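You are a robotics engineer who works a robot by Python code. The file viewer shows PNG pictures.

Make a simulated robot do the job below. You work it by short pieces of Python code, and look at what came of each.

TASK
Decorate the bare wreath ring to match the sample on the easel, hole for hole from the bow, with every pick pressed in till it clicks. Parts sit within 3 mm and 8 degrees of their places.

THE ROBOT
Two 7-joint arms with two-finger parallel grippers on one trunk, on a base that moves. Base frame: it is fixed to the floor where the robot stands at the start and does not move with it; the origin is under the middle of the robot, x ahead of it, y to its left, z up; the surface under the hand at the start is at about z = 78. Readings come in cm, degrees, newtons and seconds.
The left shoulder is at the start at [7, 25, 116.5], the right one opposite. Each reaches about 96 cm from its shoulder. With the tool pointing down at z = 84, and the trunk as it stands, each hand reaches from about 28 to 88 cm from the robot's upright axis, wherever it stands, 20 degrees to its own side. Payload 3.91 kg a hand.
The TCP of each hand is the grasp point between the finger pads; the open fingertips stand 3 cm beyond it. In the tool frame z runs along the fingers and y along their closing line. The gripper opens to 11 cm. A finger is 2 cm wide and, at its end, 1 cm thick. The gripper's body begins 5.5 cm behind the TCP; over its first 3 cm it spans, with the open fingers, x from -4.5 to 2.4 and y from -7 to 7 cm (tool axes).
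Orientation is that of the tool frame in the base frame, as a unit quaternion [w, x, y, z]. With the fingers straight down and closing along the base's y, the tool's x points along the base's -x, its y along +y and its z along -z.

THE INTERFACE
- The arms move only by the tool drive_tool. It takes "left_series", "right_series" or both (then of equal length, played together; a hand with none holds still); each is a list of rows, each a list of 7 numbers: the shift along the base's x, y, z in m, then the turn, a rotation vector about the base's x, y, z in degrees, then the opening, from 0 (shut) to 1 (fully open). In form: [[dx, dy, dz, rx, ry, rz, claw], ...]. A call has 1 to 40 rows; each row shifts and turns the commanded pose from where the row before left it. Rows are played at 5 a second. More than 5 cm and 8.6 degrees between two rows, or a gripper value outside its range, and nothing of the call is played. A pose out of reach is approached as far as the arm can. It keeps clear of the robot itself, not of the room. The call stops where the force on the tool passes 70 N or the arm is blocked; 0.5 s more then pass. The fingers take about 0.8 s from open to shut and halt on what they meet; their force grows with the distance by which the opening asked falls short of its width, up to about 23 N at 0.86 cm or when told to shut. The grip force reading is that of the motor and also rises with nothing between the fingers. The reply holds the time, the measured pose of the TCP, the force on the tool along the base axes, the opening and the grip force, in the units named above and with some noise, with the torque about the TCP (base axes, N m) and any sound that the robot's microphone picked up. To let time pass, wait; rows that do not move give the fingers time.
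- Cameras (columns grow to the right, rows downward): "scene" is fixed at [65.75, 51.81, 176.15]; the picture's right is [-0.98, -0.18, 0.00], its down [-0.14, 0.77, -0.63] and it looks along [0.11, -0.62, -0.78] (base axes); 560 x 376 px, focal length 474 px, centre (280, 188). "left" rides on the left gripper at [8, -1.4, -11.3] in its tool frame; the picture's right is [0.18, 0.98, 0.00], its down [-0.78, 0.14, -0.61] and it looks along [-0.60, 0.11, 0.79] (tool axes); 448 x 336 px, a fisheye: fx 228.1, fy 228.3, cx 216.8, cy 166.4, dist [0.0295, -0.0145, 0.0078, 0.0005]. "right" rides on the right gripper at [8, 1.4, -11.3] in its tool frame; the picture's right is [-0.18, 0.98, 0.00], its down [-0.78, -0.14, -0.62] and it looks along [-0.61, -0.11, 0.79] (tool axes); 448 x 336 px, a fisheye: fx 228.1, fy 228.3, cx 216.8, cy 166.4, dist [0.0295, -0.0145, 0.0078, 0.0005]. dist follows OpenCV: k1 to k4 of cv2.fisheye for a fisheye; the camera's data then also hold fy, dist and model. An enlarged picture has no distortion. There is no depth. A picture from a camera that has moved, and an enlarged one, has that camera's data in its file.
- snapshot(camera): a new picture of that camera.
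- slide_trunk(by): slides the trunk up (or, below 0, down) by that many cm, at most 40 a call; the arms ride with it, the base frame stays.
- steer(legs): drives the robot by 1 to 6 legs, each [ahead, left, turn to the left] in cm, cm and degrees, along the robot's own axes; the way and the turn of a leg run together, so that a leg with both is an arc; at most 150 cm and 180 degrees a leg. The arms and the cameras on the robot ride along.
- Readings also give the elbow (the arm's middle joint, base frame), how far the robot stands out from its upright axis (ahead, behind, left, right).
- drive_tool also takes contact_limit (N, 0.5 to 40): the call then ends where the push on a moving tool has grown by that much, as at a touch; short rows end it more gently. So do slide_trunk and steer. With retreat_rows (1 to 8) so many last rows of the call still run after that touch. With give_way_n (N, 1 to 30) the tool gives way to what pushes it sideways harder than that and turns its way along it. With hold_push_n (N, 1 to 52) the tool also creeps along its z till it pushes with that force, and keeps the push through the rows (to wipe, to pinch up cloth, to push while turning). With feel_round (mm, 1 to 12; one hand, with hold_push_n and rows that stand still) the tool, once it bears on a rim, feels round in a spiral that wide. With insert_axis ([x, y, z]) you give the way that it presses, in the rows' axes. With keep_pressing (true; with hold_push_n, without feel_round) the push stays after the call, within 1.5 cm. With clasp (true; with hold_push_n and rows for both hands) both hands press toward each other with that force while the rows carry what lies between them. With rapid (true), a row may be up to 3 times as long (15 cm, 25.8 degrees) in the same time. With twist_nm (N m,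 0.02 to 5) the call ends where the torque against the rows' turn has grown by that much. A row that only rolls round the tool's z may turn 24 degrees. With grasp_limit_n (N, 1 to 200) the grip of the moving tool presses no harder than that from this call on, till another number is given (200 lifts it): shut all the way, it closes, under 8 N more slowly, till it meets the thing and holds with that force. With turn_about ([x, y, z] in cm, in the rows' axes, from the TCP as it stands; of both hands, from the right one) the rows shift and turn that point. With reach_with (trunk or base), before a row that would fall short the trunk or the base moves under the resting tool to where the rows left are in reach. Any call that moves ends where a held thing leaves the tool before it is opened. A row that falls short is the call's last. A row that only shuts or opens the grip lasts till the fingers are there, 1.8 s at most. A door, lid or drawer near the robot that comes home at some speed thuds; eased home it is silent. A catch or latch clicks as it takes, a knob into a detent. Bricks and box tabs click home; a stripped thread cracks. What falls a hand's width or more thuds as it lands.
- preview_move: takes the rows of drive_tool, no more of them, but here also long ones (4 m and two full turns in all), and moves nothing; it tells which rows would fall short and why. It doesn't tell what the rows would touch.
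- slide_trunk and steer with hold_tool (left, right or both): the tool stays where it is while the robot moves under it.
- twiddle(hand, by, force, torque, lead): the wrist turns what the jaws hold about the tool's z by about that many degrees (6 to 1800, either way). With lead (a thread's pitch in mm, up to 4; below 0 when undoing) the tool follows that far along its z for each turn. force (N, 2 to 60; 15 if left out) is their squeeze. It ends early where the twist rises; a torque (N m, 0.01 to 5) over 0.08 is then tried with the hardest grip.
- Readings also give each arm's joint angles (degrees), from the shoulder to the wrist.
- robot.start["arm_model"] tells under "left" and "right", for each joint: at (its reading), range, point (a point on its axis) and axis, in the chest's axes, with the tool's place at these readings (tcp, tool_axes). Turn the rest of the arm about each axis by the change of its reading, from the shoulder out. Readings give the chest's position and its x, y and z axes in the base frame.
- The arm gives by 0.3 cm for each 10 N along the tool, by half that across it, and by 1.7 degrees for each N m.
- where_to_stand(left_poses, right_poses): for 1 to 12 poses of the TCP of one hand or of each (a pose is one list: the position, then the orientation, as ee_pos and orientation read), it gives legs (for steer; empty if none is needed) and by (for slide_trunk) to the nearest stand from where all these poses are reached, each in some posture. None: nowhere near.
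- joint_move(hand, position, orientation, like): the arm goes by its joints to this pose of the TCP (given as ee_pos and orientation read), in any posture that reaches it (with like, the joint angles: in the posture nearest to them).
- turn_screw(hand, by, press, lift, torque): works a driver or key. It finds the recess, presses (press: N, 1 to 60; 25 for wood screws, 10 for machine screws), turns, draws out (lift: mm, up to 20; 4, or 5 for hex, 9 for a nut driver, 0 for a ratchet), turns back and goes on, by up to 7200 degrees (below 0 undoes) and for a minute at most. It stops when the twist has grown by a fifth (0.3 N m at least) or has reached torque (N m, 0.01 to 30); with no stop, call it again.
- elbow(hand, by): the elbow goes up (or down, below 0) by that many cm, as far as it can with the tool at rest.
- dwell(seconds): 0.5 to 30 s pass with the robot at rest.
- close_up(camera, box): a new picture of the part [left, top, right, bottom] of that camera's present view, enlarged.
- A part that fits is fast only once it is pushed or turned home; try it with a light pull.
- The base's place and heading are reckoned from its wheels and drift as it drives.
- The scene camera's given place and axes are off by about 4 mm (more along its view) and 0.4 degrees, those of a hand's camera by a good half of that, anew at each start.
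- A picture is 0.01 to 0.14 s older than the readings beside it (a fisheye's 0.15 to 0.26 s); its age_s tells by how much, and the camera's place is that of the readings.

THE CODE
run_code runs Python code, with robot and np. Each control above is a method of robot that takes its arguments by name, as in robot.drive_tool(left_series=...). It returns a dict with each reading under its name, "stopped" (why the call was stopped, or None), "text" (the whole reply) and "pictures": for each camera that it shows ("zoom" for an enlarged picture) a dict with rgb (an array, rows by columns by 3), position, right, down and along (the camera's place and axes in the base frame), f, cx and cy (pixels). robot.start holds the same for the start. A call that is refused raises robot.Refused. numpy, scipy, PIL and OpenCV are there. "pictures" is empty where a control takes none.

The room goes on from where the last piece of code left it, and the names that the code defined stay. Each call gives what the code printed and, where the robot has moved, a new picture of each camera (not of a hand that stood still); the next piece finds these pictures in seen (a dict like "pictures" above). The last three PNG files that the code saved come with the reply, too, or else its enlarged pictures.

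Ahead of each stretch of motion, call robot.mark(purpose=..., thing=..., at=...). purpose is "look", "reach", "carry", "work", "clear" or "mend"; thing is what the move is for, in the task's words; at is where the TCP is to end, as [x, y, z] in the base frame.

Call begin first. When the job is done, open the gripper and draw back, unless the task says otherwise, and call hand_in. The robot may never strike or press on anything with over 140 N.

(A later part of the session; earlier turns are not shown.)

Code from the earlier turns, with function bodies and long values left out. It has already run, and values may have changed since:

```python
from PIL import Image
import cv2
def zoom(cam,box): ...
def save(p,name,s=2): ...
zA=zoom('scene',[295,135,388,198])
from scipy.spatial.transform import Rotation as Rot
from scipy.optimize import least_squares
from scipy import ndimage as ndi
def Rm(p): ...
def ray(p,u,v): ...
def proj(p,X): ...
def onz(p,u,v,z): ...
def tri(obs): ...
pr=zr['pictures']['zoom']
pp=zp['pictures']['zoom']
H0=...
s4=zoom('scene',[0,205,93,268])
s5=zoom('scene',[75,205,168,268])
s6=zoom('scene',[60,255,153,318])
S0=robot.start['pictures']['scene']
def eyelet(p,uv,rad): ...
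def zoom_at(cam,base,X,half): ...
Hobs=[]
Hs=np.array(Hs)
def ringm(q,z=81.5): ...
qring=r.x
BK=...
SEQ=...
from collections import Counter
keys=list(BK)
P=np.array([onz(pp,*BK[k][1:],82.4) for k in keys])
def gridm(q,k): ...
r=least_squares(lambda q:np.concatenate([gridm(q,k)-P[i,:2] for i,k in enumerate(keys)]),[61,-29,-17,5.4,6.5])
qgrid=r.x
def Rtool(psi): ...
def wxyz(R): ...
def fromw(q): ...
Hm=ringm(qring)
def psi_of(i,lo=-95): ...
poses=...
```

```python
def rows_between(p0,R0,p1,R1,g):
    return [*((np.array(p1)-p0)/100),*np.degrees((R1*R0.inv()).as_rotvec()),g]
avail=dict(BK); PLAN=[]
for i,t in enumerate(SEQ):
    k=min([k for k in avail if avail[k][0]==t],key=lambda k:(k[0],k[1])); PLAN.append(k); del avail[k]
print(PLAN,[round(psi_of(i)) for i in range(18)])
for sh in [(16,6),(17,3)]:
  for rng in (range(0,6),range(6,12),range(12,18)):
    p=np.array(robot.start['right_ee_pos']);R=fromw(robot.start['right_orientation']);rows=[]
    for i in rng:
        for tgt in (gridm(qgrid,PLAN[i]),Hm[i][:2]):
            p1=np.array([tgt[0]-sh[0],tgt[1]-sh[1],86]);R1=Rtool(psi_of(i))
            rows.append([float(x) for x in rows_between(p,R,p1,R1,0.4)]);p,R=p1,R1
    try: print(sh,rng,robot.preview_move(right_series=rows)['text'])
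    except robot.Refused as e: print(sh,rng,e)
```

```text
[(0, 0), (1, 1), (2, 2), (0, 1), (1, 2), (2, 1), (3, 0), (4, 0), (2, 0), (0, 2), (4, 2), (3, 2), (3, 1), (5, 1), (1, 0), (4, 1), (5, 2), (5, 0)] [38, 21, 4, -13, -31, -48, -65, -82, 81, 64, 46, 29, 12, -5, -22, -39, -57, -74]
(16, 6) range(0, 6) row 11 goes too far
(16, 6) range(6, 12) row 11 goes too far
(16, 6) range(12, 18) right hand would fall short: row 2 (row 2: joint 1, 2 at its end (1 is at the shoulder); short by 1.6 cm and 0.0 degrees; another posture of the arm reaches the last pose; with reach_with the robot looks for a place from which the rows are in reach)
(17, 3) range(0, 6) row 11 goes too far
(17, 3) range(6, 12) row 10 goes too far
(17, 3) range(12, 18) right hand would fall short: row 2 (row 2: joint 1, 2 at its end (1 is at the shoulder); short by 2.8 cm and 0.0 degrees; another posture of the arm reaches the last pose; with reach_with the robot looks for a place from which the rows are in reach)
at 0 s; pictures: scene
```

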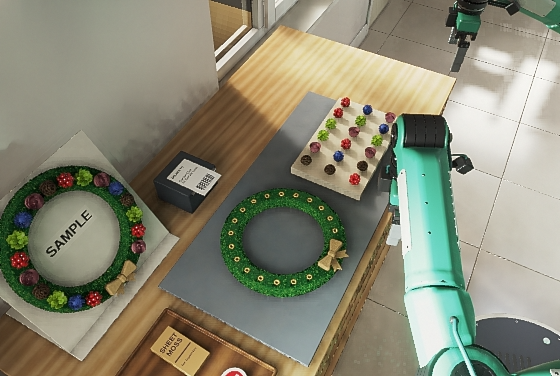

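```python
AM=robot.start['arm_model']
def fk(h,q,chest=(0.45,-0.2,116.49),axes=np.eye(3)):
    m=AM[h]; R=Rot.identity(); t=np.zeros(3); pts=[]
    for j in range(7):
        a=np.array(m['axis'][j]);a=a/np.linalg.norm(a); p=np.array(m['point'][j]); Rj=Rot.from_rotvec(a*np.radians(q[j]-m['at'][j]))
        pts.append(R.apply(p)+t)
        t=R.apply(p-Rj.apply(p))+t; R=R*Rj
    A=np.array(axes).T
    return A@(R.apply(m['tcp'])+t)+chest, Rot.from_matrix(A)*R*Rot.from_matrix(np.array(m['tool_axes']).T), np.array([A@x+chest for x in pts])
def ik(h,p,R,q0,chest,w=0.002):
    rg=np.array(AM[h]['range']); q0=np.clip(q0,rg[:,0]+1,rg[:,1]-1)
    def f(q):
        P,Q,_=fk(h,q,chest); return np.r_[P-p,20*(Q*R.inv()).as_rotvec(),w*(q-q0)]
    r=least_squares(f,q0,bounds=(rg[:,0],rg[:,1])); return r.x,np.abs(r.fun[:6]).max()
ch=np.array([16.45,5.8,116.5]); q=np.array([55,45,-40,90,80,-90,30.])
for i in (0,3,7,8,13,17):
    for tgt in (gridm(qgrid,PLAN[i]),Hm[i][:2]):
        qq,e=ik('right',np.r_[tgt,86],Rtool(psi_of(i)),q,ch); print(i,tgt,qq.round(),round(e,2),fk('right',qq,ch)[2][3])
def prev(seq,sh=(0,0),hand='right',p=None,R=None):
    p=np.array(robot.start[hand+'_ee_pos']) if p is None else p;R=fromw(robot.start[hand+'_orientation']) if R is None else R;rows=[]
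    for t,psi in seq:
        p1=np.array([t[0]-sh[0],t[1]-sh[1],t[2]]);R1=Rtool(psi)
        rows.append([float(x) for x in rows_between(p,R,p1,R1,0.4)]);p,R=p1,R1
    try: return robot.preview_move(**{hand+'_series':rows})['text']
    except robot.Refused as e: return str(e)
g0=[*gridm(qgrid,(0,0)),90]
for i in (0,3,7,8,13,17): print(i,prev([(g0,38),([*Hm[0][:2],90],38),([*gridm(qgrid,PLAN[i]),86],psi_of(i)),([*Hm[i][:2],86],psi_of(i))],(16,6)))
print(prev([([40,45,106],0)],hand='left'))
```

```text
0 [ 61.11 -29.01] [ 40.  67. -52. 122.  71. -92.  10.] 0.0 [ 34.98 -55.28 104.62]
0 [68.63  0.58] [  57.   23.  -67.  103.   62. -104.   33.] 0.0 [ 55.06 -32.96  97.  ]
3 [ 67.76 -31.14] [ 42.  60. -47. 110.  69. -96.  53.] 0.0 [ 38.05 -53.07 101.9 ]
3 [79.2   2.89] [  59.   13.  -61.   81.   56. -103.   69.] 0.0 [ 57.52 -26.23  97.53]
7 [ 54.68 -49.02] [ 41.  96. -64. 114.  85. -68. 102.] 0.0 [ 21.95 -58.91 119.31]
7 [88.64 -7.51] [  60.   14.  -50.   64.   49. -102.  117.] 0.0 [ 57.85 -27.09  98.5 ]
8 [ 57.9  -39.02] [ 38.  84. -54. 120.  78. -78. -45.] 0.0 [ 27.46 -58.6  112.91]
8 [ 88.6  -11.22] [ 68.  22. -67.  65.  66. -94. -43.] 0.0 [ 58.34 -32.54 103.36]
13 [ 59.72 -56.16] [ 39.  91. -57.  98.  88. -72.  13.] 0.0 [ 24.61 -58.99 116.5 ]
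13 [ 75.21 -21.63] [  51.   43.  -53.   98.   64. -101.   48.] 0.0 [ 47.4  -45.32  98.8 ]
17 [ 53.07 -54.03] [ 43. 100. -68. 110.  89. -64.  85.] 0.0 [ 20.01 -58.65 121.1 ]
17 [ 64.35 -12.72] [  37.   34.  -43.  118.   55. -115.  131.] 0.0 [ 44.48 -40.4   90.42]
0 right hand would fall short: row 2, 3, 4 (row 2: joint 1, 2 at its end (1 is at the shoulder); short by 11.2 cm and 0.0 degrees; the last pose is in reach with the trunk moved by 10.0 cm; with reach_with the robot looks for a place from which the rows are in reach)
3 right hand would fall short: row 2, 3, 4 (row 2: joint 1, 2 at its end (1 is at the shoulder); short by 11.2 cm and 0.0 degrees; the last pose is in reach with the trunk moved by 5.0 cm; with reach_with the robot looks for a place from which the rows are in reach)
7 right hand would fall short: row 2, 3, 4 (row 2: joint 1, 2 at its end (1 is at the shoulder); short by 11.2 cm and 0.0 degrees; another posture of the arm reaches the last pose; with reach_with the robot looks for a place from which the rows are in reach)
8 right hand would fall short: row 2, 3, 4 (row 2: joint 1, 2 at its end (1 is at the shoulder); short by 11.2 cm and 0.0 degrees; another posture of the arm reaches the last pose; with reach_with the robot looks for a place from which the rows are in reach)
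13 right hand would fall short: row 2, 3 (row 2: joint 1, 2 at its end (1 is at the shoulder); short by 11.2 cm and 0.0 degrees; another posture of the arm reaches the last pose; with reach_with the robot looks for a place from which the rows are in reach)
17 right hand would fall short: row 2, 3 (row 2: joint 1, 2 at its end (1 is at the shoulder); short by 11.2 cm and 0.0 degrees; another posture of the arm reaches the last pose; with reach_with the robot looks for a place from which the rows are in reach)
every row is in reach
at 0 s; pictures: scene
```

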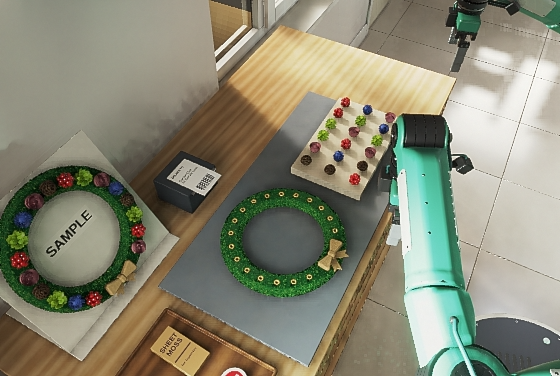

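```python
for sh,tz in [((16,6),10),((16,0),10),((16,0),16),((15,-3),12)]:
    ch=np.array([0.45+sh[0],-0.2+sh[1],116.5+tz]); q=np.array([45,35,-45,90,60,-85,30.]); Q=[]
    for i in (0,3,6,7,8,13,17):
        for tgt in (gridm(qgrid,PLAN[i]),Hm[i][:2]):
            qq,e=ik('right',np.r_[tgt,87],Rtool(psi_of(i)),q,ch); Q.append(np.r_[qq,e,fk('right',qq,ch)[2][3][2]])
    Q=np.array(Q); print(sh,tz);print(Q.min(0).round(1));print(Q.max(0).round(1))
```

```text
(16, 6) 10
[  19.8    7.6  -66.4   56.7   33.4 -114.1  -47.     0.    92.4]
[ 60.3  93.6 -31.2 115.7  83.7 -54.5 114.    0.  127.7]
(16, 0) 10
[  20.7    1.3  -67.7   52.2   30.9 -115.   -43.8    0.    91.9]
[ 61.3  91.5 -37.  118.6  78.3 -57.1 119.    0.  126.5]
(16, 0) 16
[  11.    -0.7  -69.5   44.1   26.  -107.5  -47.1    0.    96.6]
[ 58.4  85.6 -37.  112.8  74.1 -53.4 115.    0.  128.5]
(15, -3) 12
[  13.1   -3.8  -68.9   41.9   26.1 -113.3  -45.5    0.    93. ]
[ 61.6  86.6 -37.6 116.9  73.7 -59.3 117.5   0.  125.4]
at 0 s; pictures: none, as the robot has not moved
```

```python
for sh,tz in [((16,2),8),((16,2),12),((16,2),16)]:
    g0=[*gridm(qgrid,(0,0)),90-tz]
    for grp in ((0,3),(6,7),(8,13),(16,17)):
        seq=[(g0,38),([*Hm[0][:2],90-tz],38)]
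        for i in grp: seq+=[([*gridm(qgrid,PLAN[i]),86-tz],psi_of(i)),([*Hm[i][:2],89-tz],psi_of(i))]
        print(sh,tz,grp,prev(seq,sh)[:170])
```

```text
(16, 2) 8 (0, 3) right hand would fall short: row 2, 3, 4, 5, 6 (row 2: joint 1, 2 at its end (1 is at the shoulder); short by 21.7 cm and 0.0 degrees; another posture of the arm reaches 
(16, 2) 8 (6, 7) right hand would fall short: row 2, 3, 4, 5, 6 (row 2: joint 1, 2 at its end (1 is at the shoulder); short by 21.7 cm and 0.0 degrees; another posture of the arm reaches 
(16, 2) 8 (8, 13) right hand would fall short: row 2, 3, 4, 5, 6 (row 2: joint 1, 2 at its end (1 is at the shoulder); short by 21.7 cm and 0.0 degrees; another posture of the arm reaches 
(16, 2) 8 (16, 17) right hand would fall short: row 2, 3, 4, 5, 6 (row 2: joint 1, 2 at its end (1 is at the shoulder); short by 21.7 cm and 0.0 degrees; another posture of the arm reaches 
(16, 2) 12 (0, 3) right hand would fall short: row 2, 3, 4, 5, 6 (row 2: joint 1, 2 at its end (1 is at the shoulder); short by 27.2 cm and 0.0 degrees; another posture of the arm reaches 
(16, 2) 12 (6, 7) right hand would fall short: row 2, 3, 4, 5, 6 (row 2: joint 1, 2 at its end (1 is at the shoulder); short by 27.2 cm and 0.0 degrees; another posture of the arm reaches 
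(16, 2) 12 (8, 13) right hand would fall short: row 2, 3, 4, 5, 6 (row 2: joint 1, 2 at its end (1 is at the shoulder); short by 27.2 cm and 0.0 degrees; another posture of the arm reaches 
(16, 2) 12 (16, 17) right hand would fall short: row 2, 3, 4, 5, 6 (row 2: joint 1, 2 at its end (1 is at the shoulder); short by 27.2 cm and 0.0 degrees; another posture of the arm reaches 
(16, 2) 16 (0, 3) right hand would fall short: row 1, 2, 3, 4, 5, 6 (row 1: joint 1, 2 at its end (1 is at the shoulder); short by 2.0 cm and 2.0 degrees; another posture of the arm reache
(16, 2) 16 (6, 7) right hand would fall short: row 1, 2, 3, 4, 5, 6 (row 1: joint 1, 2 at its end (1 is at the shoulder); short by 2.0 cm and 2.0 degrees; another posture of the arm reache
(16, 2) 16 (8, 13) right hand would fall short: row 1, 2, 3, 4, 5, 6 (row 1: joint 1, 2 at its end (1 is at the shoulder); short by 2.0 cm and 2.0 degrees; another posture of the arm reache
(16, 2) 16 (16, 17) right hand would fall short: row 1, 2, 3, 4, 5, 6 (row 1: joint 1, 2 at its end (1 is at the shoulder); short by 2.0 cm and 2.0 degrees; another posture of the arm reache
at 0 s; pictures: scene
```

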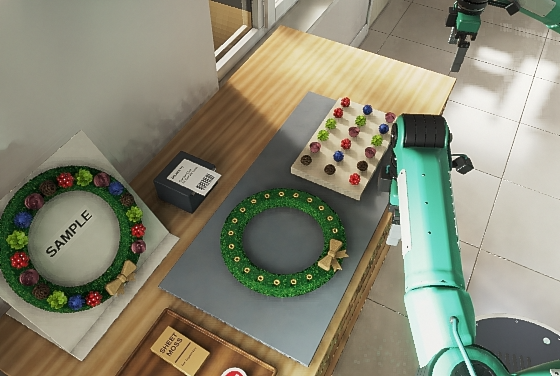

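```python
ch0=np.array([0.45,-0.2,116.5])
pR=np.array([45.1,-29,97.]); 
for q0 in ([75,55,-75,110,88,-85,10],[65,55,-65,110,80,-90,10]):
    qq,e=ik('right',pR,Rtool(38),np.array(q0,float),ch0); print(qq.round(),e,fk('right',qq,ch0)[2][3])
qs=np.array(robot.start['right_joint angles'])
for s in np.linspace(0,1,6): 
    P_,R_,pts=fk('right',qs+(qq-qs)*s); print(P_,R_.apply([0,0,1]),pts[3])
RL=Rot.from_euler('z',-62,degrees=True)*Rot.from_euler('y',-25,degrees=True)*Rtool(0); pL=np.array([43,27,103.])
print(RL.as_matrix(), pL+RL.apply([8,-1.4,-11.3]), RL.apply([-.6,.11,.79]))
print(robot.preview_move(left_series=[[float(x) for x in rows_between(robot.start['left_ee_pos'],fromw(robot.start['left_orientation']),pL,RL,1)]])['text'])
print(ik('left',pL,RL,np.array(robot.start['left_joint angles']),ch0))
```

```text
[ 77.  65. -76. 127.  87. -95.  23.] 0.000185227116460851 [ 25.53 -60.32 112.97]
[  67.   63.  -65.  127.   85. -100.   23.] 0.00018207043527951328 [ 25.53 -59.86 109.89]
[ 40.95 -56.26 107.51] [ 0.01 -0.   -1.  ] [  8.38 -64.55 110.67]
[ 42.71 -51.62 103.7 ] [ 0.    0.04 -1.  ] [ 10.54 -64.   108.33]
[ 44.42 -45.86 100.87] [-0.    0.07 -1.  ] [ 13.7  -63.23 106.79]
[ 45.58 -39.62  99.02] [-0.    0.08 -1.  ] [ 17.54 -62.25 106.41]
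[ 45.82 -33.71  97.85] [-0.01  0.05 -1.  ] [ 21.65 -61.12 107.41]
[ 45.1  -29.    96.99] [-0.  0. -1.] [ 25.53 -59.86 109.88]
[[-0.43  0.88  0.2 ]
 [ 0.8   0.47 -0.37]
 [-0.42  0.   -0.91]] [ 36.12  36.96 109.86] [ 0.51 -0.72 -0.46]
left hand would fall short: row 1 (row 1: joint 7 at its end (1 is at the shoulder); short by 3.2 cm and 6.0 degrees; another posture of the arm reaches the last pose; with reach_with the robot looks for a place from which the rows are in reach)
(array([  76.25,   74.09,  -66.82,  137.62,  -89.99,   77.15, -172.  ]), np.float64(2.465365134792509))
at 0 s; pictures: scene
```

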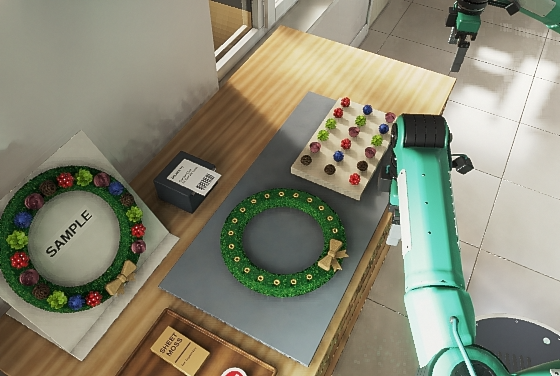

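```python
L0=robot.start['pictures']['left']; R0L=fromw(robot.start['left_orientation'])
dcam=R0L.inv().apply(ray(L0,215,120))
for pL in ([44,28,103.],[46,32,103.]):
  for yaw in (-30,-40,-50):
    RL=Rtool(yaw); pL=np.array(pL)
    for _ in range(5):
        cam=pL+RL.apply([8,-1.4,-11.3]); want=np.array([76.3-16,-9.2,82])-cam; want/=np.linalg.norm(want)
        have=RL.apply(dcam); ax=np.cross(have,want); RL=Rot.from_rotvec(ax/np.linalg.norm(ax)*np.arccos(np.clip(have@want,-1,1)))*RL
    qq,e=ik('left',pL,RL,np.array(robot.start['left_joint angles']),ch0)
    print(pL,yaw,cam,RL.apply([0,0,1]),qq.round(),round(e,2),fk('left',qq,ch0)[2][[3,5]].ravel(),robot.preview_move(left_series=[[float(x) for x in rows_between(robot.start['left_ee_pos'],R0L,pL,RL,1)]])['text'][:80])
```

```text
[ 44.  28. 103.] -30 [ 37.08  39.34 107.14] [ 0.07 -0.7  -0.72] [  24.   34.    9.  126.  -85.  115. -172.] 1.03 [ 22.35  47.74  87.27  42.49  40.45 117.52] left hand would fall short: row 1 (row 1: joint 6, 7 at its end (1 is at the sho
[ 44.  28. 103.] -40 [ 37.35  39.57 106.95] [ 0.1  -0.67 -0.74] [  26.   36.    7.  128.  -87.  115. -172.] 2.04 [ 23.06  48.53  88.29  41.46  38.89 118.98] left hand would fall short: row 1 (row 1: joint 7 at its end (1 is at the should
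[ 44.  28. 103.] -50 [ 37.64  39.78 106.8 ] [ 0.14 -0.64 -0.76] [  28.   37.    4.  131.  -89.  115. -172.] 3.15 [ 23.8   49.33  89.42  40.34  37.23 120.29] left hand would fall short: row 1 (row 1: joint 7 at its end (1 is at the should
[ 46.  32. 103.] -30 [ 39.87  43.87 106.89] [-0.   -0.73 -0.69] [  25.   38.    9.  119.  -80.  115. -172.] 2.18 [ 22.31  49.89  89.05  45.18  44.33 117.67] left hand would fall short: row 1 (row 1: joint 7 at its end (1 is at the should
[ 46.  32. 103.] -40 [ 40.14  44.07 106.68] [ 0.04 -0.7  -0.71] [  27.   39.    8.  122.  -81.  115. -172.] 3.4 [ 22.81  50.29  89.71  44.06  42.81 119.13] left hand would fall short: row 1 (row 1: joint 7 at its end (1 is at the should
[ 46.  32. 103.] -50 [ 40.44  44.26 106.51] [ 0.08 -0.68 -0.73] [  28.   40.    6.  124.  -83.  115. -172.] 4.63 [ 23.33  50.77  90.49  42.9   41.2  120.47] left hand would fall short: row 1 (row 1: joint 7 at its end (1 is at the should
at 0 s; pictures: scene
```

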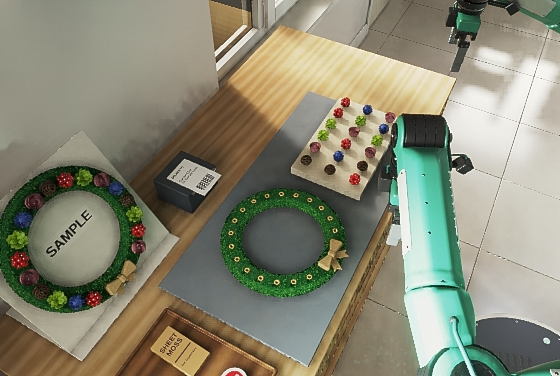

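```python
from scipy.spatial.transform import Slerp
ST={'last':robot.start}
def pose(h='right'):
    r=ST['last']; return np.array(r[h+'_ee_pos'],float),fromw(r[h+'_orientation'])
def prof(n):
    w=np.ones(n)
    if n>=3: w[0]=w[-1]=0.5
    return np.cumsum(w)/w.sum()
def line_rows(p0,R0,p1,R1,g,step=4.6,ang=8.2):
    d=np.array(p1)-p0; rv=np.degrees((R1*R0.inv()).as_rotvec())
    n=int(np.ceil(max(np.linalg.norm(d)/step,np.linalg.norm(rv)/ang)))+1
    s=np.diff(np.r_[0,prof(n)])
    return [[float(x) for x in [*(d*k/100),*(rv*k),g]] for k in s]
robot.mark(purpose='clear',thing='left hand out of the way of the wreath ring',at=[42,40,105])
p,R=pose('left')
r=robot.drive_tool(left_series=line_rows(p,R,[42,40,105],R,1.0)); ST['last']=r; print(r['stopped'],r['left_ee_pos'],r['left_elbow'])
robot.mark(purpose='reach',thing='red berry pick',at=[45.1,-29,97])
r=robot.joint_move(hand='right',position=[45.1,-29,97],orientation=wxyz(Rtool(38)),like=[77,65,-76,127,87,-95,23]); ST['last']=r; print(r['text'])
```

```text
None [41.68, 40.0, 104.95] [14.5, 64.09, 116.32]
t: 8.0
left_ee_pos: [41.71, 40.03, 104.98]
left_orientation: [-0.001, 0.001, 1.0, 0.0]
left_contact_force: [-0.8, -0.4, -0.3]
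left_wrist_torque: [0.0, -0.01, -0.01]
left_grip_width: 11.01
left_gripper_force: 0.1
left_joint angles: [84.7, 81.9, -70.9, 126.5, -82.4, 101.5, -134.8]
left_elbow: [14.69, 64.39, 116.46]
right_ee_pos: [44.98, -28.95, 96.95]
right_orientation: [0.0, -0.326, 0.946, 0.001]
right_contact_force: [0.0, 0.8, 0.7]
right_wrist_torque: [-0.01, 0.02, -0.04]
right_grip_width: 11.0
right_gripper_force: 0.1
right_joint angles: [79.0, 65.1, -78.1, 127.0, 87.4, -94.1, 23.3]
right_elbow: [25.22, -60.51, 113.38]
trunk travel left (down, up): [-60.0, 34.0]
robot x, y, heading: [0.14, -0.05, -0.1]
stands out: [50.5, 29.0, 71.9, 67.9]
chest position: [0.3, 0.09, 116.45]
chest axes: [[1.0, 0.0, -0.0027], [0.0, 1.0, -0.0003], [0.0027, 0.0003, 1.0]]
at 8 s; pictures: scene, right, left
```

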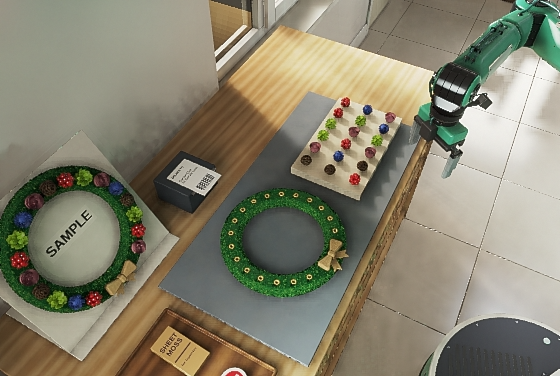

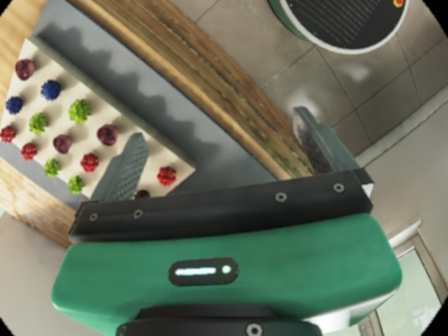

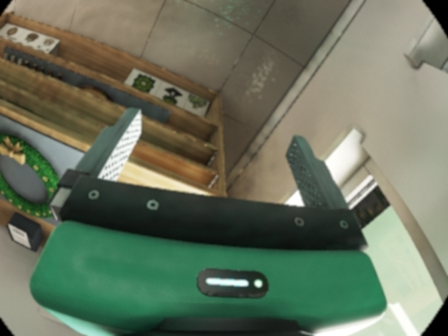

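```python
p,R=pose()
for sh in [(16,0),(16,-3),(16,4)]:
    for grp in ((0,3,6),(6,7,8),(12,13,14),(15,16,17)):
        seq=[]
        for i in grp: seq+=[([*gridm(qgrid,PLAN[i]),85],psi_of(i)),([*Hm[i][:2],89],psi_of(i))]
        print(sh,grp,prev(seq,sh,p=p,R=R)[:170])
S1=robot.snapshot(camera='scene')['pictures']['scene']
z=zoom('scene',[300,200,560,376]); save(z,'a.png'); save(seen['right'],'b.png'); save(seen['left'],'c.png')
```

```text
(16, 0) (0, 3, 6) every row is in reach
(16, 0) (6, 7, 8) every row is in reach
(16, 0) (12, 13, 14) every row is in reach
(16, 0) (15, 16, 17) every row is in reach
(16, -3) (0, 3, 6) every row is in reach
(16, -3) (6, 7, 8) every row is in reach
(16, -3) (12, 13, 14) every row is in reach
(16, -3) (15, 16, 17) every row is in reach
(16, 4) (0, 3, 6) every row is in reach
(16, 4) (6, 7, 8) every row is in reach
(16, 4) (12, 13, 14) every row is in reach
(16, 4) (15, 16, 17) every row is in reach
at 8 s; pictures: scene, a.png, b.png, c.png
```

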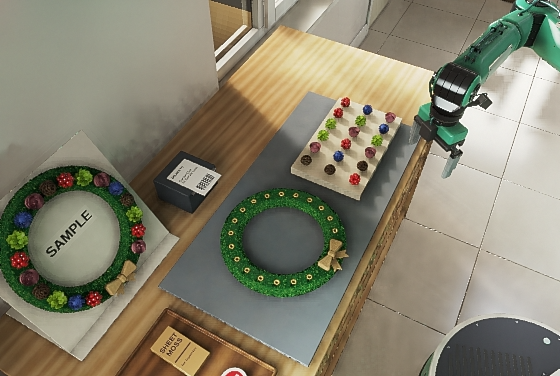

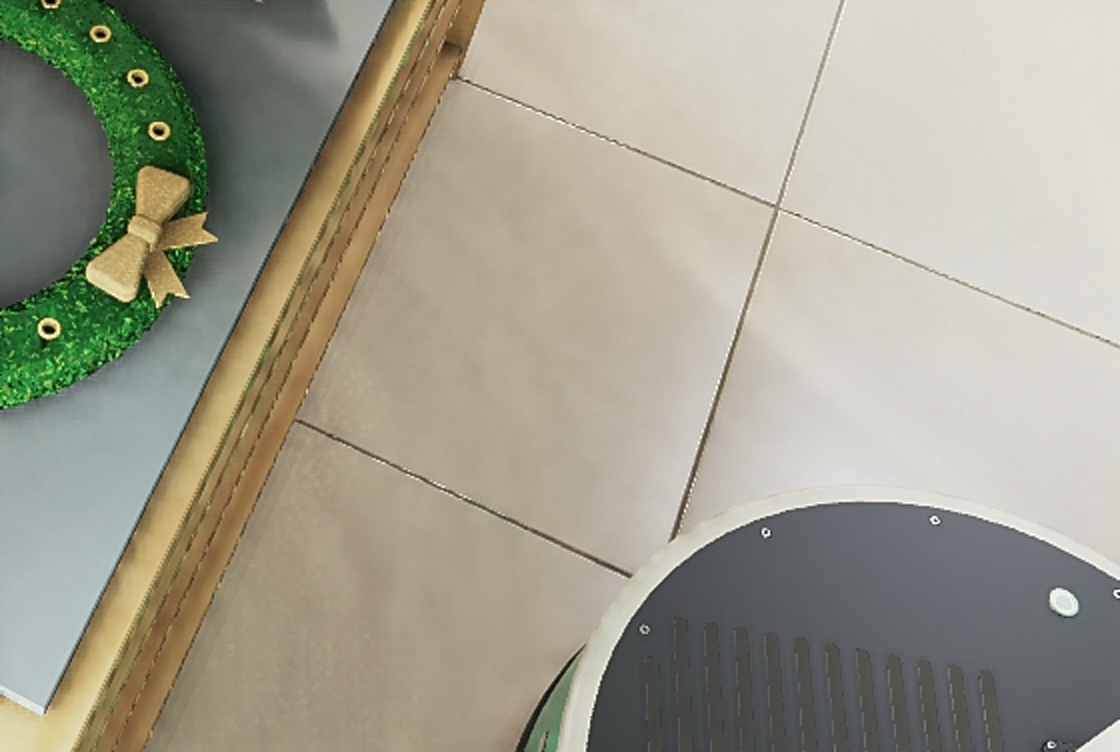

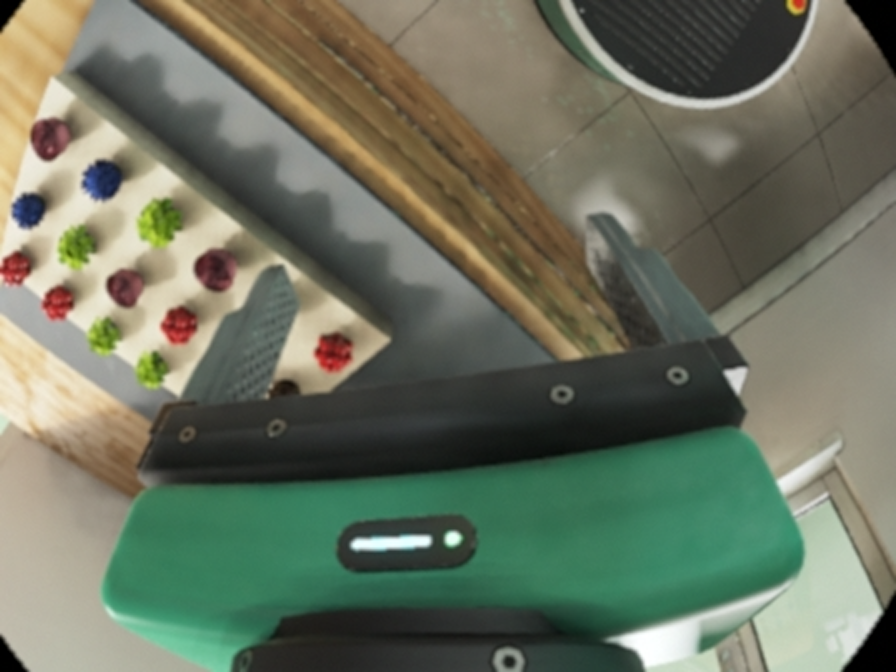

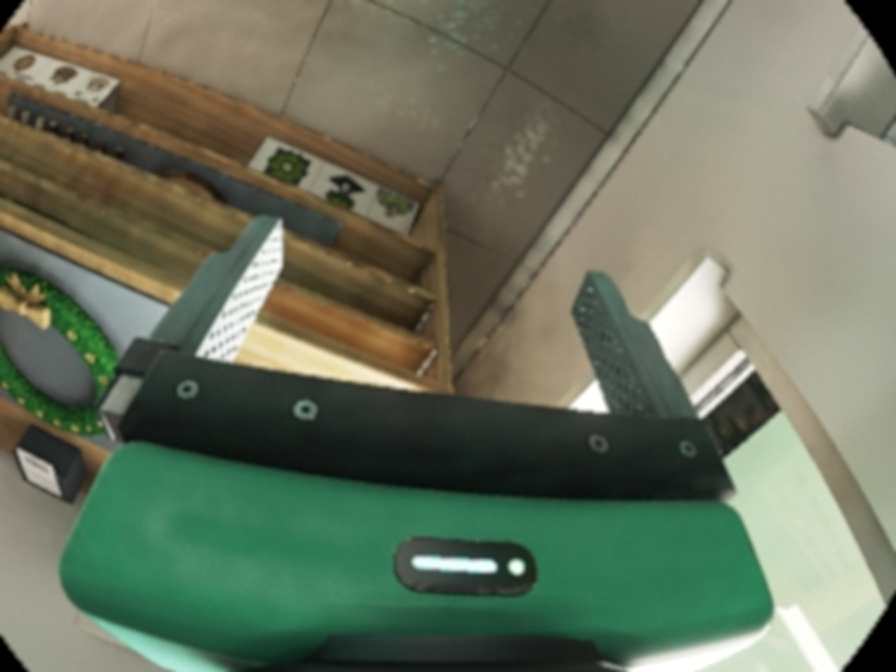

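```python
for uv in [(150,745),(300,420),(457,77)]:
    X=onz(z,uv[0]/2,uv[1]/2,0); print(X, X[0]*.953-X[1]*.304)
robot.mark(purpose='reach',thing='red berry pick',at=[61,-29,97])
r=robot.steer(legs=[[16,0,0]]); ST['last']=r; print(r['text'])
```

```text
[56.95 -6.    0.  ] 56.09296488179391
[ 46.45 -38.25   0.  ] 55.89947456422723
[ 32.72 -80.86   0.  ] 55.766119662842726
t: 9.6
left_ee_pos: [57.14, 40.12, 105.26]
left_orientation: [0.002, -0.002, 1.0, 0.001]
left_contact_force: [0.2, -0.4, -0.8]
left_wrist_torque: [-0.06, -0.01, 0.02]
left_grip_width: 11.01
left_gripper_force: 0.0
left_joint angles: [84.8, 82.1, -70.9, 126.7, -82.3, 101.5, -134.7]
left_elbow: [29.98, 64.63, 116.6]
right_ee_pos: [60.77, -28.92, 97.33]
right_orientation: [0.002, -0.327, 0.945, 0.001]
right_contact_force: [-1.0, 0.3, 0.5]
right_wrist_torque: [-0.02, 0.03, 0.0]
right_grip_width: 11.0
right_gripper_force: 0.0
right_joint angles: [79.1, 65.3, -78.0, 127.3, 87.5, -94.2, 23.4]
right_elbow: [41.18, -60.26, 113.41]
trunk travel left (down, up): [-60.1, 33.9]
robot x, y, heading: [16.16, -0.29, 0.2]
stands out: [50.1, 29.0, 71.9, 67.9]
chest position: [16.13, 0.05, 116.47]
chest axes: [[1.0, 0.0027, -0.0005], [-0.0027, 1.0, -0.0002], [0.0005, 0.0002, 1.0]]
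at 10 s; pictures: scene, right, left
```

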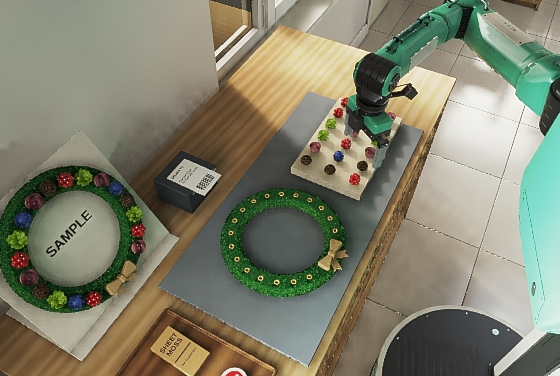

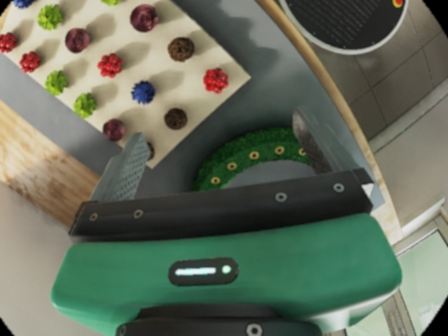

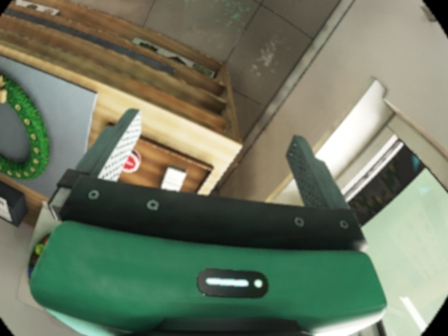

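```python
RB=seen['right']
def strip(p): return {k:v for k,v in p.items() if k!='rgb'}
a=zoom('right',[180,45,260,125]); b=zoom('right',[200,115,320,200]); c=zoom('right',[90,20,200,140])
save(a,'a.png');save(b,'b.png');save(c,'c.png')
for i in range(12,17):
    z=zoom_at('right',RB,Hm[i],(30,30)); pj=proj(z,Hm[i]); res=eyelet(z,pj,0.95*z['f']/np.linalg.norm(Hm[i]-z['position'])+6)
    if res: print(i,pj,res[0],onz(z,*res[0],81.5)-Hm[i],tri([(z,*res[0]),Hobs[i]]))
print(proj(a,[61.1,-29.0,82.5])*2)
```

```text
12 [223.96 220.31] [221.29 202.96] [-0.48 -0.31  0.  ] (array([ 78.9 , -21.59,  81.13]), [0.1, 0.1])
13 [220.59 224.63] [229.25 218.81] [-0.24  0.09  0.  ] (array([ 75.14, -21.56,  81.45]), [0.11, 0.11])
14 [218.93 221.28] [229.89 211.47] [-0.33  0.07  0.  ] (array([ 71.49, -20.69,  81.42]), [0.15, 0.15])
15 [213.89 229.19] [228.67 216.04] [-0.42  0.08  0.  ] (array([ 68.23, -18.78,  81.43]), [0.2, 0.2])
16 [214.22 232.02] [232.01 217.64] [-0.47  0.1   0.  ] (array([ 65.7 , -16.01,  81.47]), [0.23, 0.23])
[387.24 483.03]
at 10 s; pictures: a.png, b.png, c.png
```

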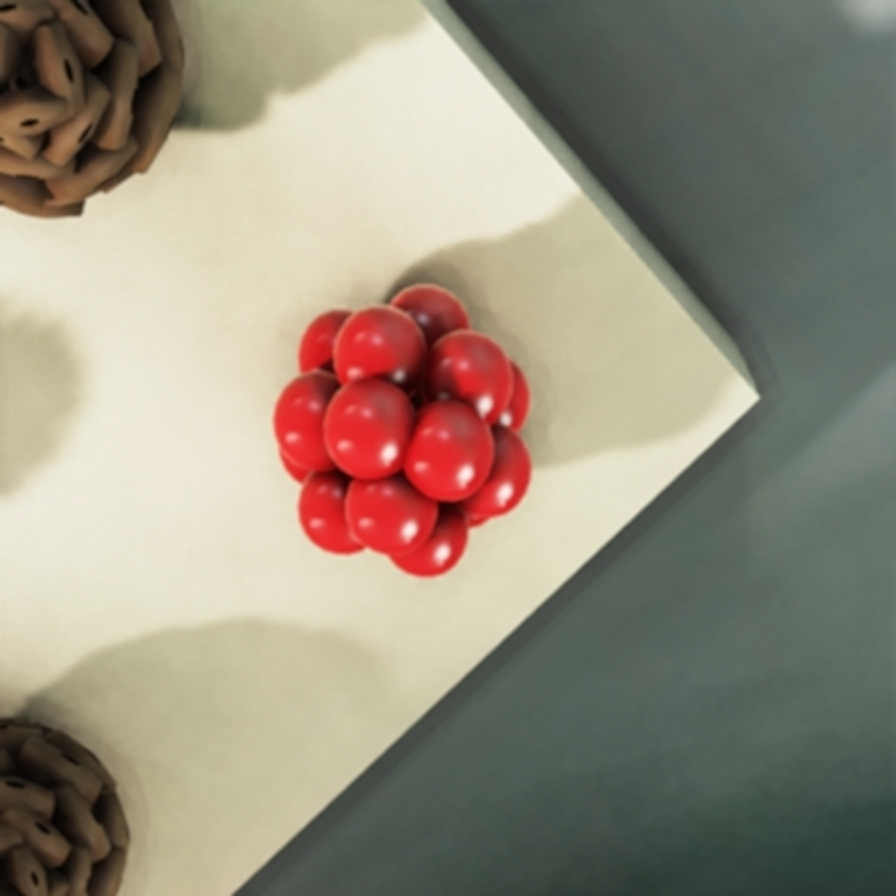

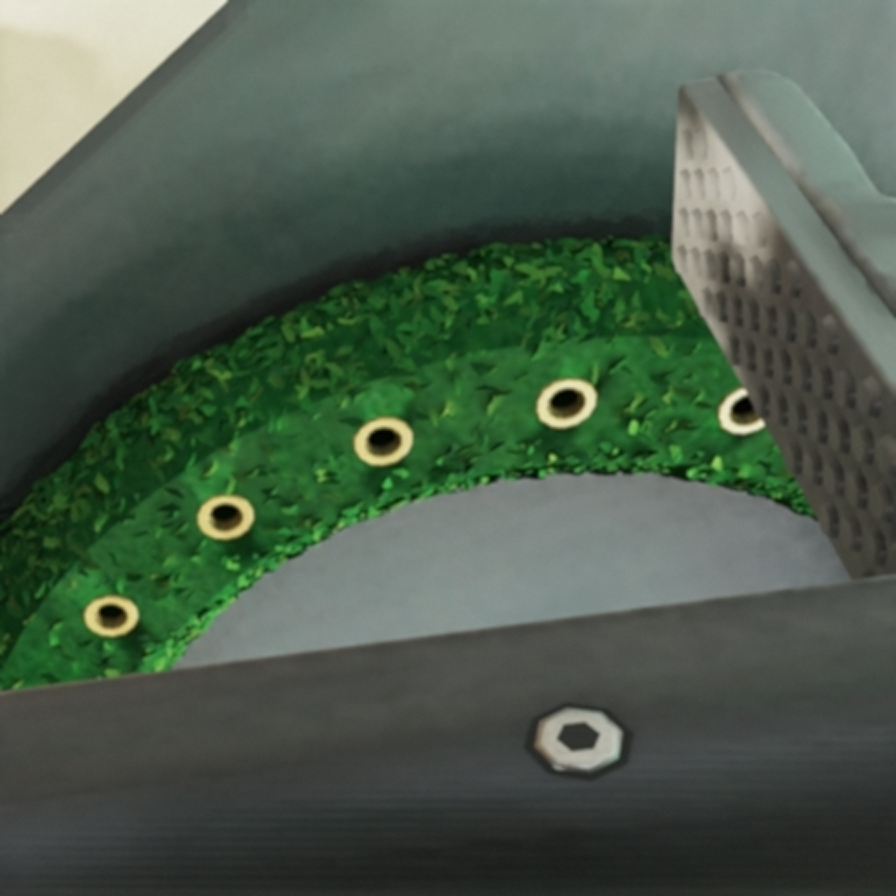

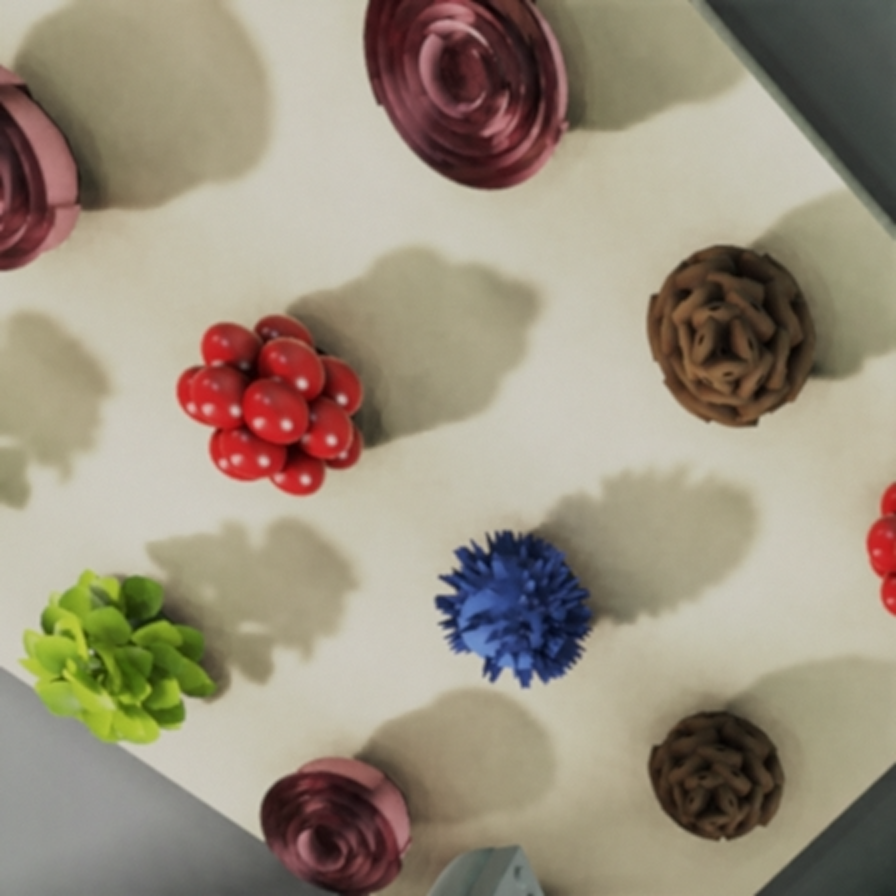

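```python
p,R=pose()
def draw(z,pts,s=2,col=(255,255,0),im=None,r=3):
    if im is None: im=cv2.resize(z['rgb'],None,fx=s,fy=s,interpolation=cv2.INTER_CUBIC)
    for X in pts:
        u,v=(proj(z,X)+0.5)*s-0.5
        if abs(u)<5000 and abs(v)<5000: cv2.circle(im,(int(round(u)),int(round(v))),r,col,-1)
    return im
fa=zoom('right',[90,125,165,200]); fb=zoom('right',[280,98,355,173])
for zz,sg,n in ((fa,-1,'a.png'),(fb,1,'b.png')):
    pts=[p+R.apply([x,sg*y,zt]) for x in (-1,1) for y in (5.5,) for zt in (3,2,1,0)]+[p+R.apply([1,sg*6.5,3])]
    Image.fromarray(draw(zz,pts)).save(n)
print(R.inv().apply(RB['position']-p), R.inv().apply(Rm(RB)))
```

```text
[  7.95   1.53 -11.18] [[-0.18  0.98  0.  ]
 [-0.78 -0.14 -0.62]
 [-0.61 -0.11  0.79]]
at 10 s; pictures: a.png, b.png
```

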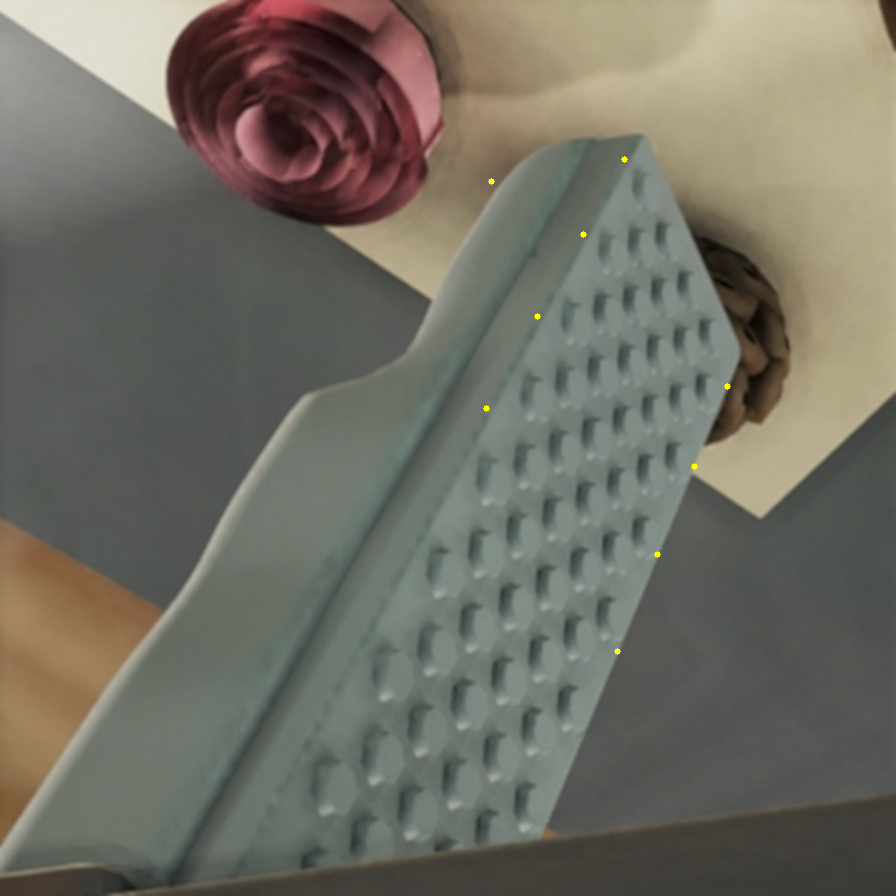

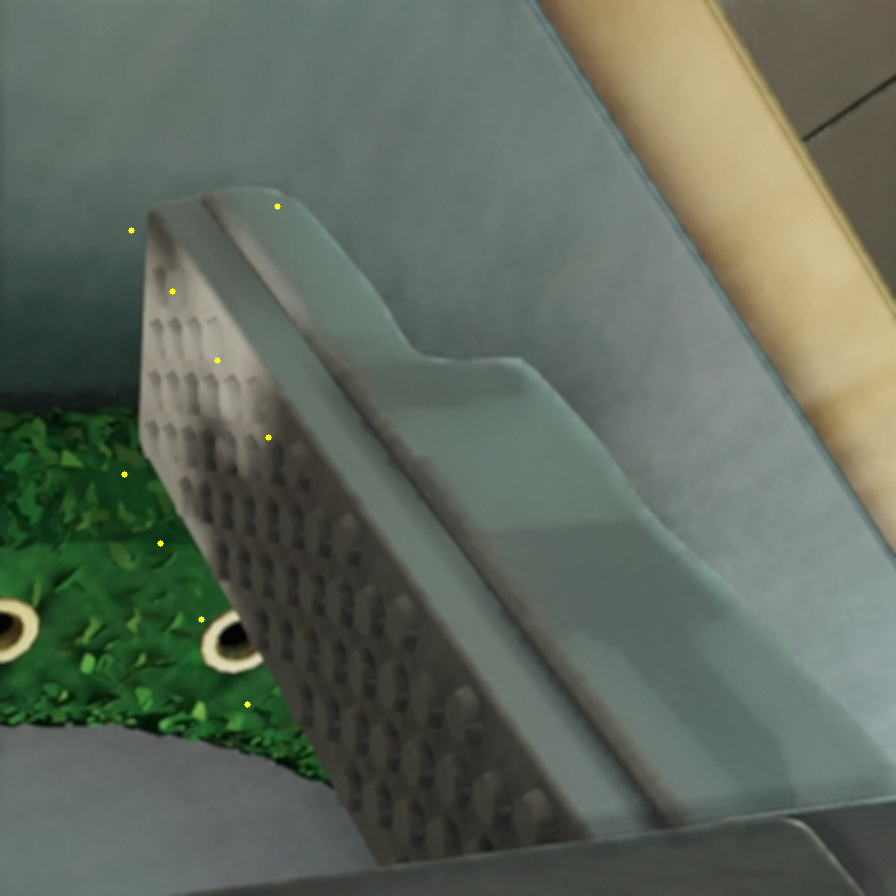

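```python
def px(u,v,s=2): return (u+0.5)/s-0.5,(v+0.5)/s-0.5
def in_tool(zz,u,v,zt,p,R):
    o=R.inv().apply(zz['position']-p); d=R.inv().apply(ray(zz,u,v)); return o+d*(zt-o[2])/d[2]
for zz,uv in ((fa,(641,134)),(fa,(741,357)),(fb,(150,210)),(fb,(141,442))):
    print(in_tool(zz,*px(*uv),3,p,R))
for k in range(4):
    r=robot.snapshot(camera='right'); P_=r['pictures']['right']; print(list(r.keys()), P_['position'],R.inv().apply(P_['position']-p))
p0=np.array(robot.start['right_ee_pos']);R0=fromw(robot.start['right_orientation']); P_=robot.start['pictures']['right']; print(R0.inv().apply(P_['position']-p0)); 
with np.printoptions(precision=4): print(R0.inv().apply(Rm(P_)),R.inv().apply(Rm(RB)))
```

```text
[ 1.17 -5.3   3.  ]
[-0.76 -5.3   3.  ]
[1.13 5.62 3.  ]
[-0.74  5.62  3.  ]
['stopped', 'text', 'taken', 'pictures'] [ 53.54 -32.66 108.48] [  7.95   1.53 -11.18]
['stopped', 'text', 'taken', 'pictures'] [ 53.54 -32.66 108.48] [  7.95   1.53 -11.18]
['stopped', 'text', 'taken', 'pictures'] [ 53.54 -32.66 108.48] [  7.95   1.53 -11.18]
['stopped', 'text', 'taken', 'pictures'] [ 53.54 -32.66 108.48] [  7.95   1.53 -11.18]
[  7.93   1.45 -11.24]
[[-0.1783  0.984  -0.0009]
 [-0.775  -0.1411 -0.616 ]
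 [-0.6063 -0.1091  0.7877]] [[-0.1799  0.9837  0.0012]
 [-0.7752 -0.141  -0.6159]
 [-0.6056 -0.1117  0.7879]]
at 10 s; pictures: none, as the robot has not moved
```

```python
CAMT=[R0.inv().apply(robot.start['pictures']['right']['position']-p0),R.inv().apply(RB['position']-p)]
CAMR=Rot.concatenate([R0.inv()*Rot.from_matrix(Rm(robot.start['pictures']['right']).T),R.inv()*Rot.from_matrix(Rm(RB).T)])
def corr(pic,d):
    q=dict(pic); M=Rot.from_matrix(Rm(pic).T); q['position']=pic['position']+M.apply(d[:3]); A=(M*Rot.from_rotvec(np.radians(d[3:6]))).as_matrix()
    q['right'],q['down'],q['along']=A.T; return q
def toolpic(pic):
    q=strip(pic); q['position']=np.mean(CAMT,0); q['right'],q['down'],q['along']=CAMR.mean().as_matrix().T; return q
FING=[(strip(zz),px(*uv),X) for zz,uv,X in ((fa,(641,134),(1,-1)),(fa,(741,357),(-1,-1)),(fb,(150,210),(1,1)),(fb,(141,442),(-1,1)))]
EY=[]   # right-camera eyelet sightings: picture, hole, pixel
for i,uv in zip((13,14,15,16),((111,616),(226,517),(383,441),(566,403))):
    c_,e_=eyelet(b,px(*uv),22); EY.append((strip(b),i,c_))
def holes(x):
    a_=np.radians(x[15]-360/21*np.arange(18)); return np.c_[x[12]+x[16]*np.cos(a_),x[13]+x[16]*np.sin(a_),np.full(18,x[14])]
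def angres(pic,X,uv): return (proj(pic,X)-uv)/pic['f']*np.linalg.norm(X-pic['position'])
def bundle():
    def f(x):
        H=holes(x); res=[x[0:3]/0.5,x[3:6]/0.5,x[6:9]/0.2,x[9:12]/0.25,[(x[17]-0.96)/0.05,(x[18]-5.5)/0.04]]
        for i,(pic,u,v) in enumerate(Hobs): res.append(angres(corr(pic,x[0:6]),H[i],(u,v))/0.03)
        for pic,i,uv in EY: res.append(angres(corr(pic,x[6:12]),H[i],uv)/0.04)
        for pic,uv,s in FING: res.append(angres(corr(toolpic(pic),x[6:12]),np.array([s[0]*x[17],s[1]*x[18],3]),uv)/0.05)
        return np.concatenate(res)
    r=least_squares(f,np.r_[np.zeros(12),76.3,-9.2,81.5,128,12.45,1,5.5]); 
    return r.x,np.sqrt(np.diag(np.linalg.inv(r.jac.T@r.jac))),r.fun
XB,sd,fun=bundle(); print(XB,'\n',sd,np.abs(fun).max())
cs=lambda pic:corr(pic,XB[0:6]); cr=lambda pic:corr(pic,XB[6:12])
print('corner',tri([(cs(zA),*px(785,720)),(cr(a),*px(760,397))]))
print('corner2',tri([(cs(pp),111,256),(cr(fa),*px(760,518))]))
print('top berry',tri([(cs(zA),*px(735,473)),(cr(a),*px(390,516))]),tri([(cs(zA),*px(735,473)),(cr(a),*px(368,428))]))
print('red mid',tri([(cs(zA),*px(718,528)),(cr(a),*px(403,430))]))
print('blue',tri([(cs(zA),*px(524,253)),(cr(c),*px(514,608))]))
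print('rose ctr',tri([(cs(zA),*px(245,117)),(cr(fa),*px(278,138))]))
print('cone',tri([(cs(zA),*px(809,368)),(cr(c),*px(731,335))]),tri([(cs(zA),*px(423,412)),(cr(c),*px(716,775))]))
print('cone tip',tri([(cs(zA),*px(820,318)),(cr(c),*px(725,350))]))
```

```text
[  0.2   -0.14  -0.08   0.16   0.17  -0.34  -0.1    0.15   0.04  -0.03  -0.04   0.05  75.71  -9.43  82.15 128.18  12.43   0.96   5.5 ] 
 [0.35 0.26 0.49 0.1  0.17 0.21 0.08 0.07 0.11 0.23 0.23 0.16 0.15 0.15 0.22 0.26 0.06 0.02 0.03] 0.7643345545577593
corner (array([ 58.68, -25.43,  81.47]), [0.02, 0.02])
corner2 (array([ 77.61, -31.45,  81.67]), [0.03, 0.03])
top berry (array([ 60.7 , -29.14,  85.01]), [0.18, 0.18]) (array([ 60.44, -29.72,  84.21]), [0.05, 0.05])
red mid (array([ 60.61, -29.21,  82.96]), [0.04, 0.04])
blue (array([ 65.64, -36.36,  83.08]), [0.0, 0.0])
rose ctr (array([ 72.35, -38.5 ,  84.06]), [0.08, 0.08])
cone (array([ 59.05, -34.28,  82.89]), [0.03, 0.03]) (array([ 67.29, -31.35,  82.93]), [0.01, 0.01])
cone tip (array([ 59.  , -34.19,  84.6 ]), [0.08, 0.08])
at 10 s; pictures: none, as the robot has not moved
```

```python
sf=zoom('scene',[325,110,418,173])
pts=[p+R.apply([x,sg*5.5,3]) for x in (-0.96,0.96) for sg in (-1,1)]
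print([ (proj(sf,X)*2).round() for X in pts])
im=draw(sf,pts,r=2); im=draw(cs(sf),pts,col=(255,0,255),im=im,r=2); Image.fromarray(im).save('a.png')
```

```text
[array([260., 284.]), array([568., 640.]), array([339., 254.]), array([650., 606.])]
at 10 s; pictures: a.png
```

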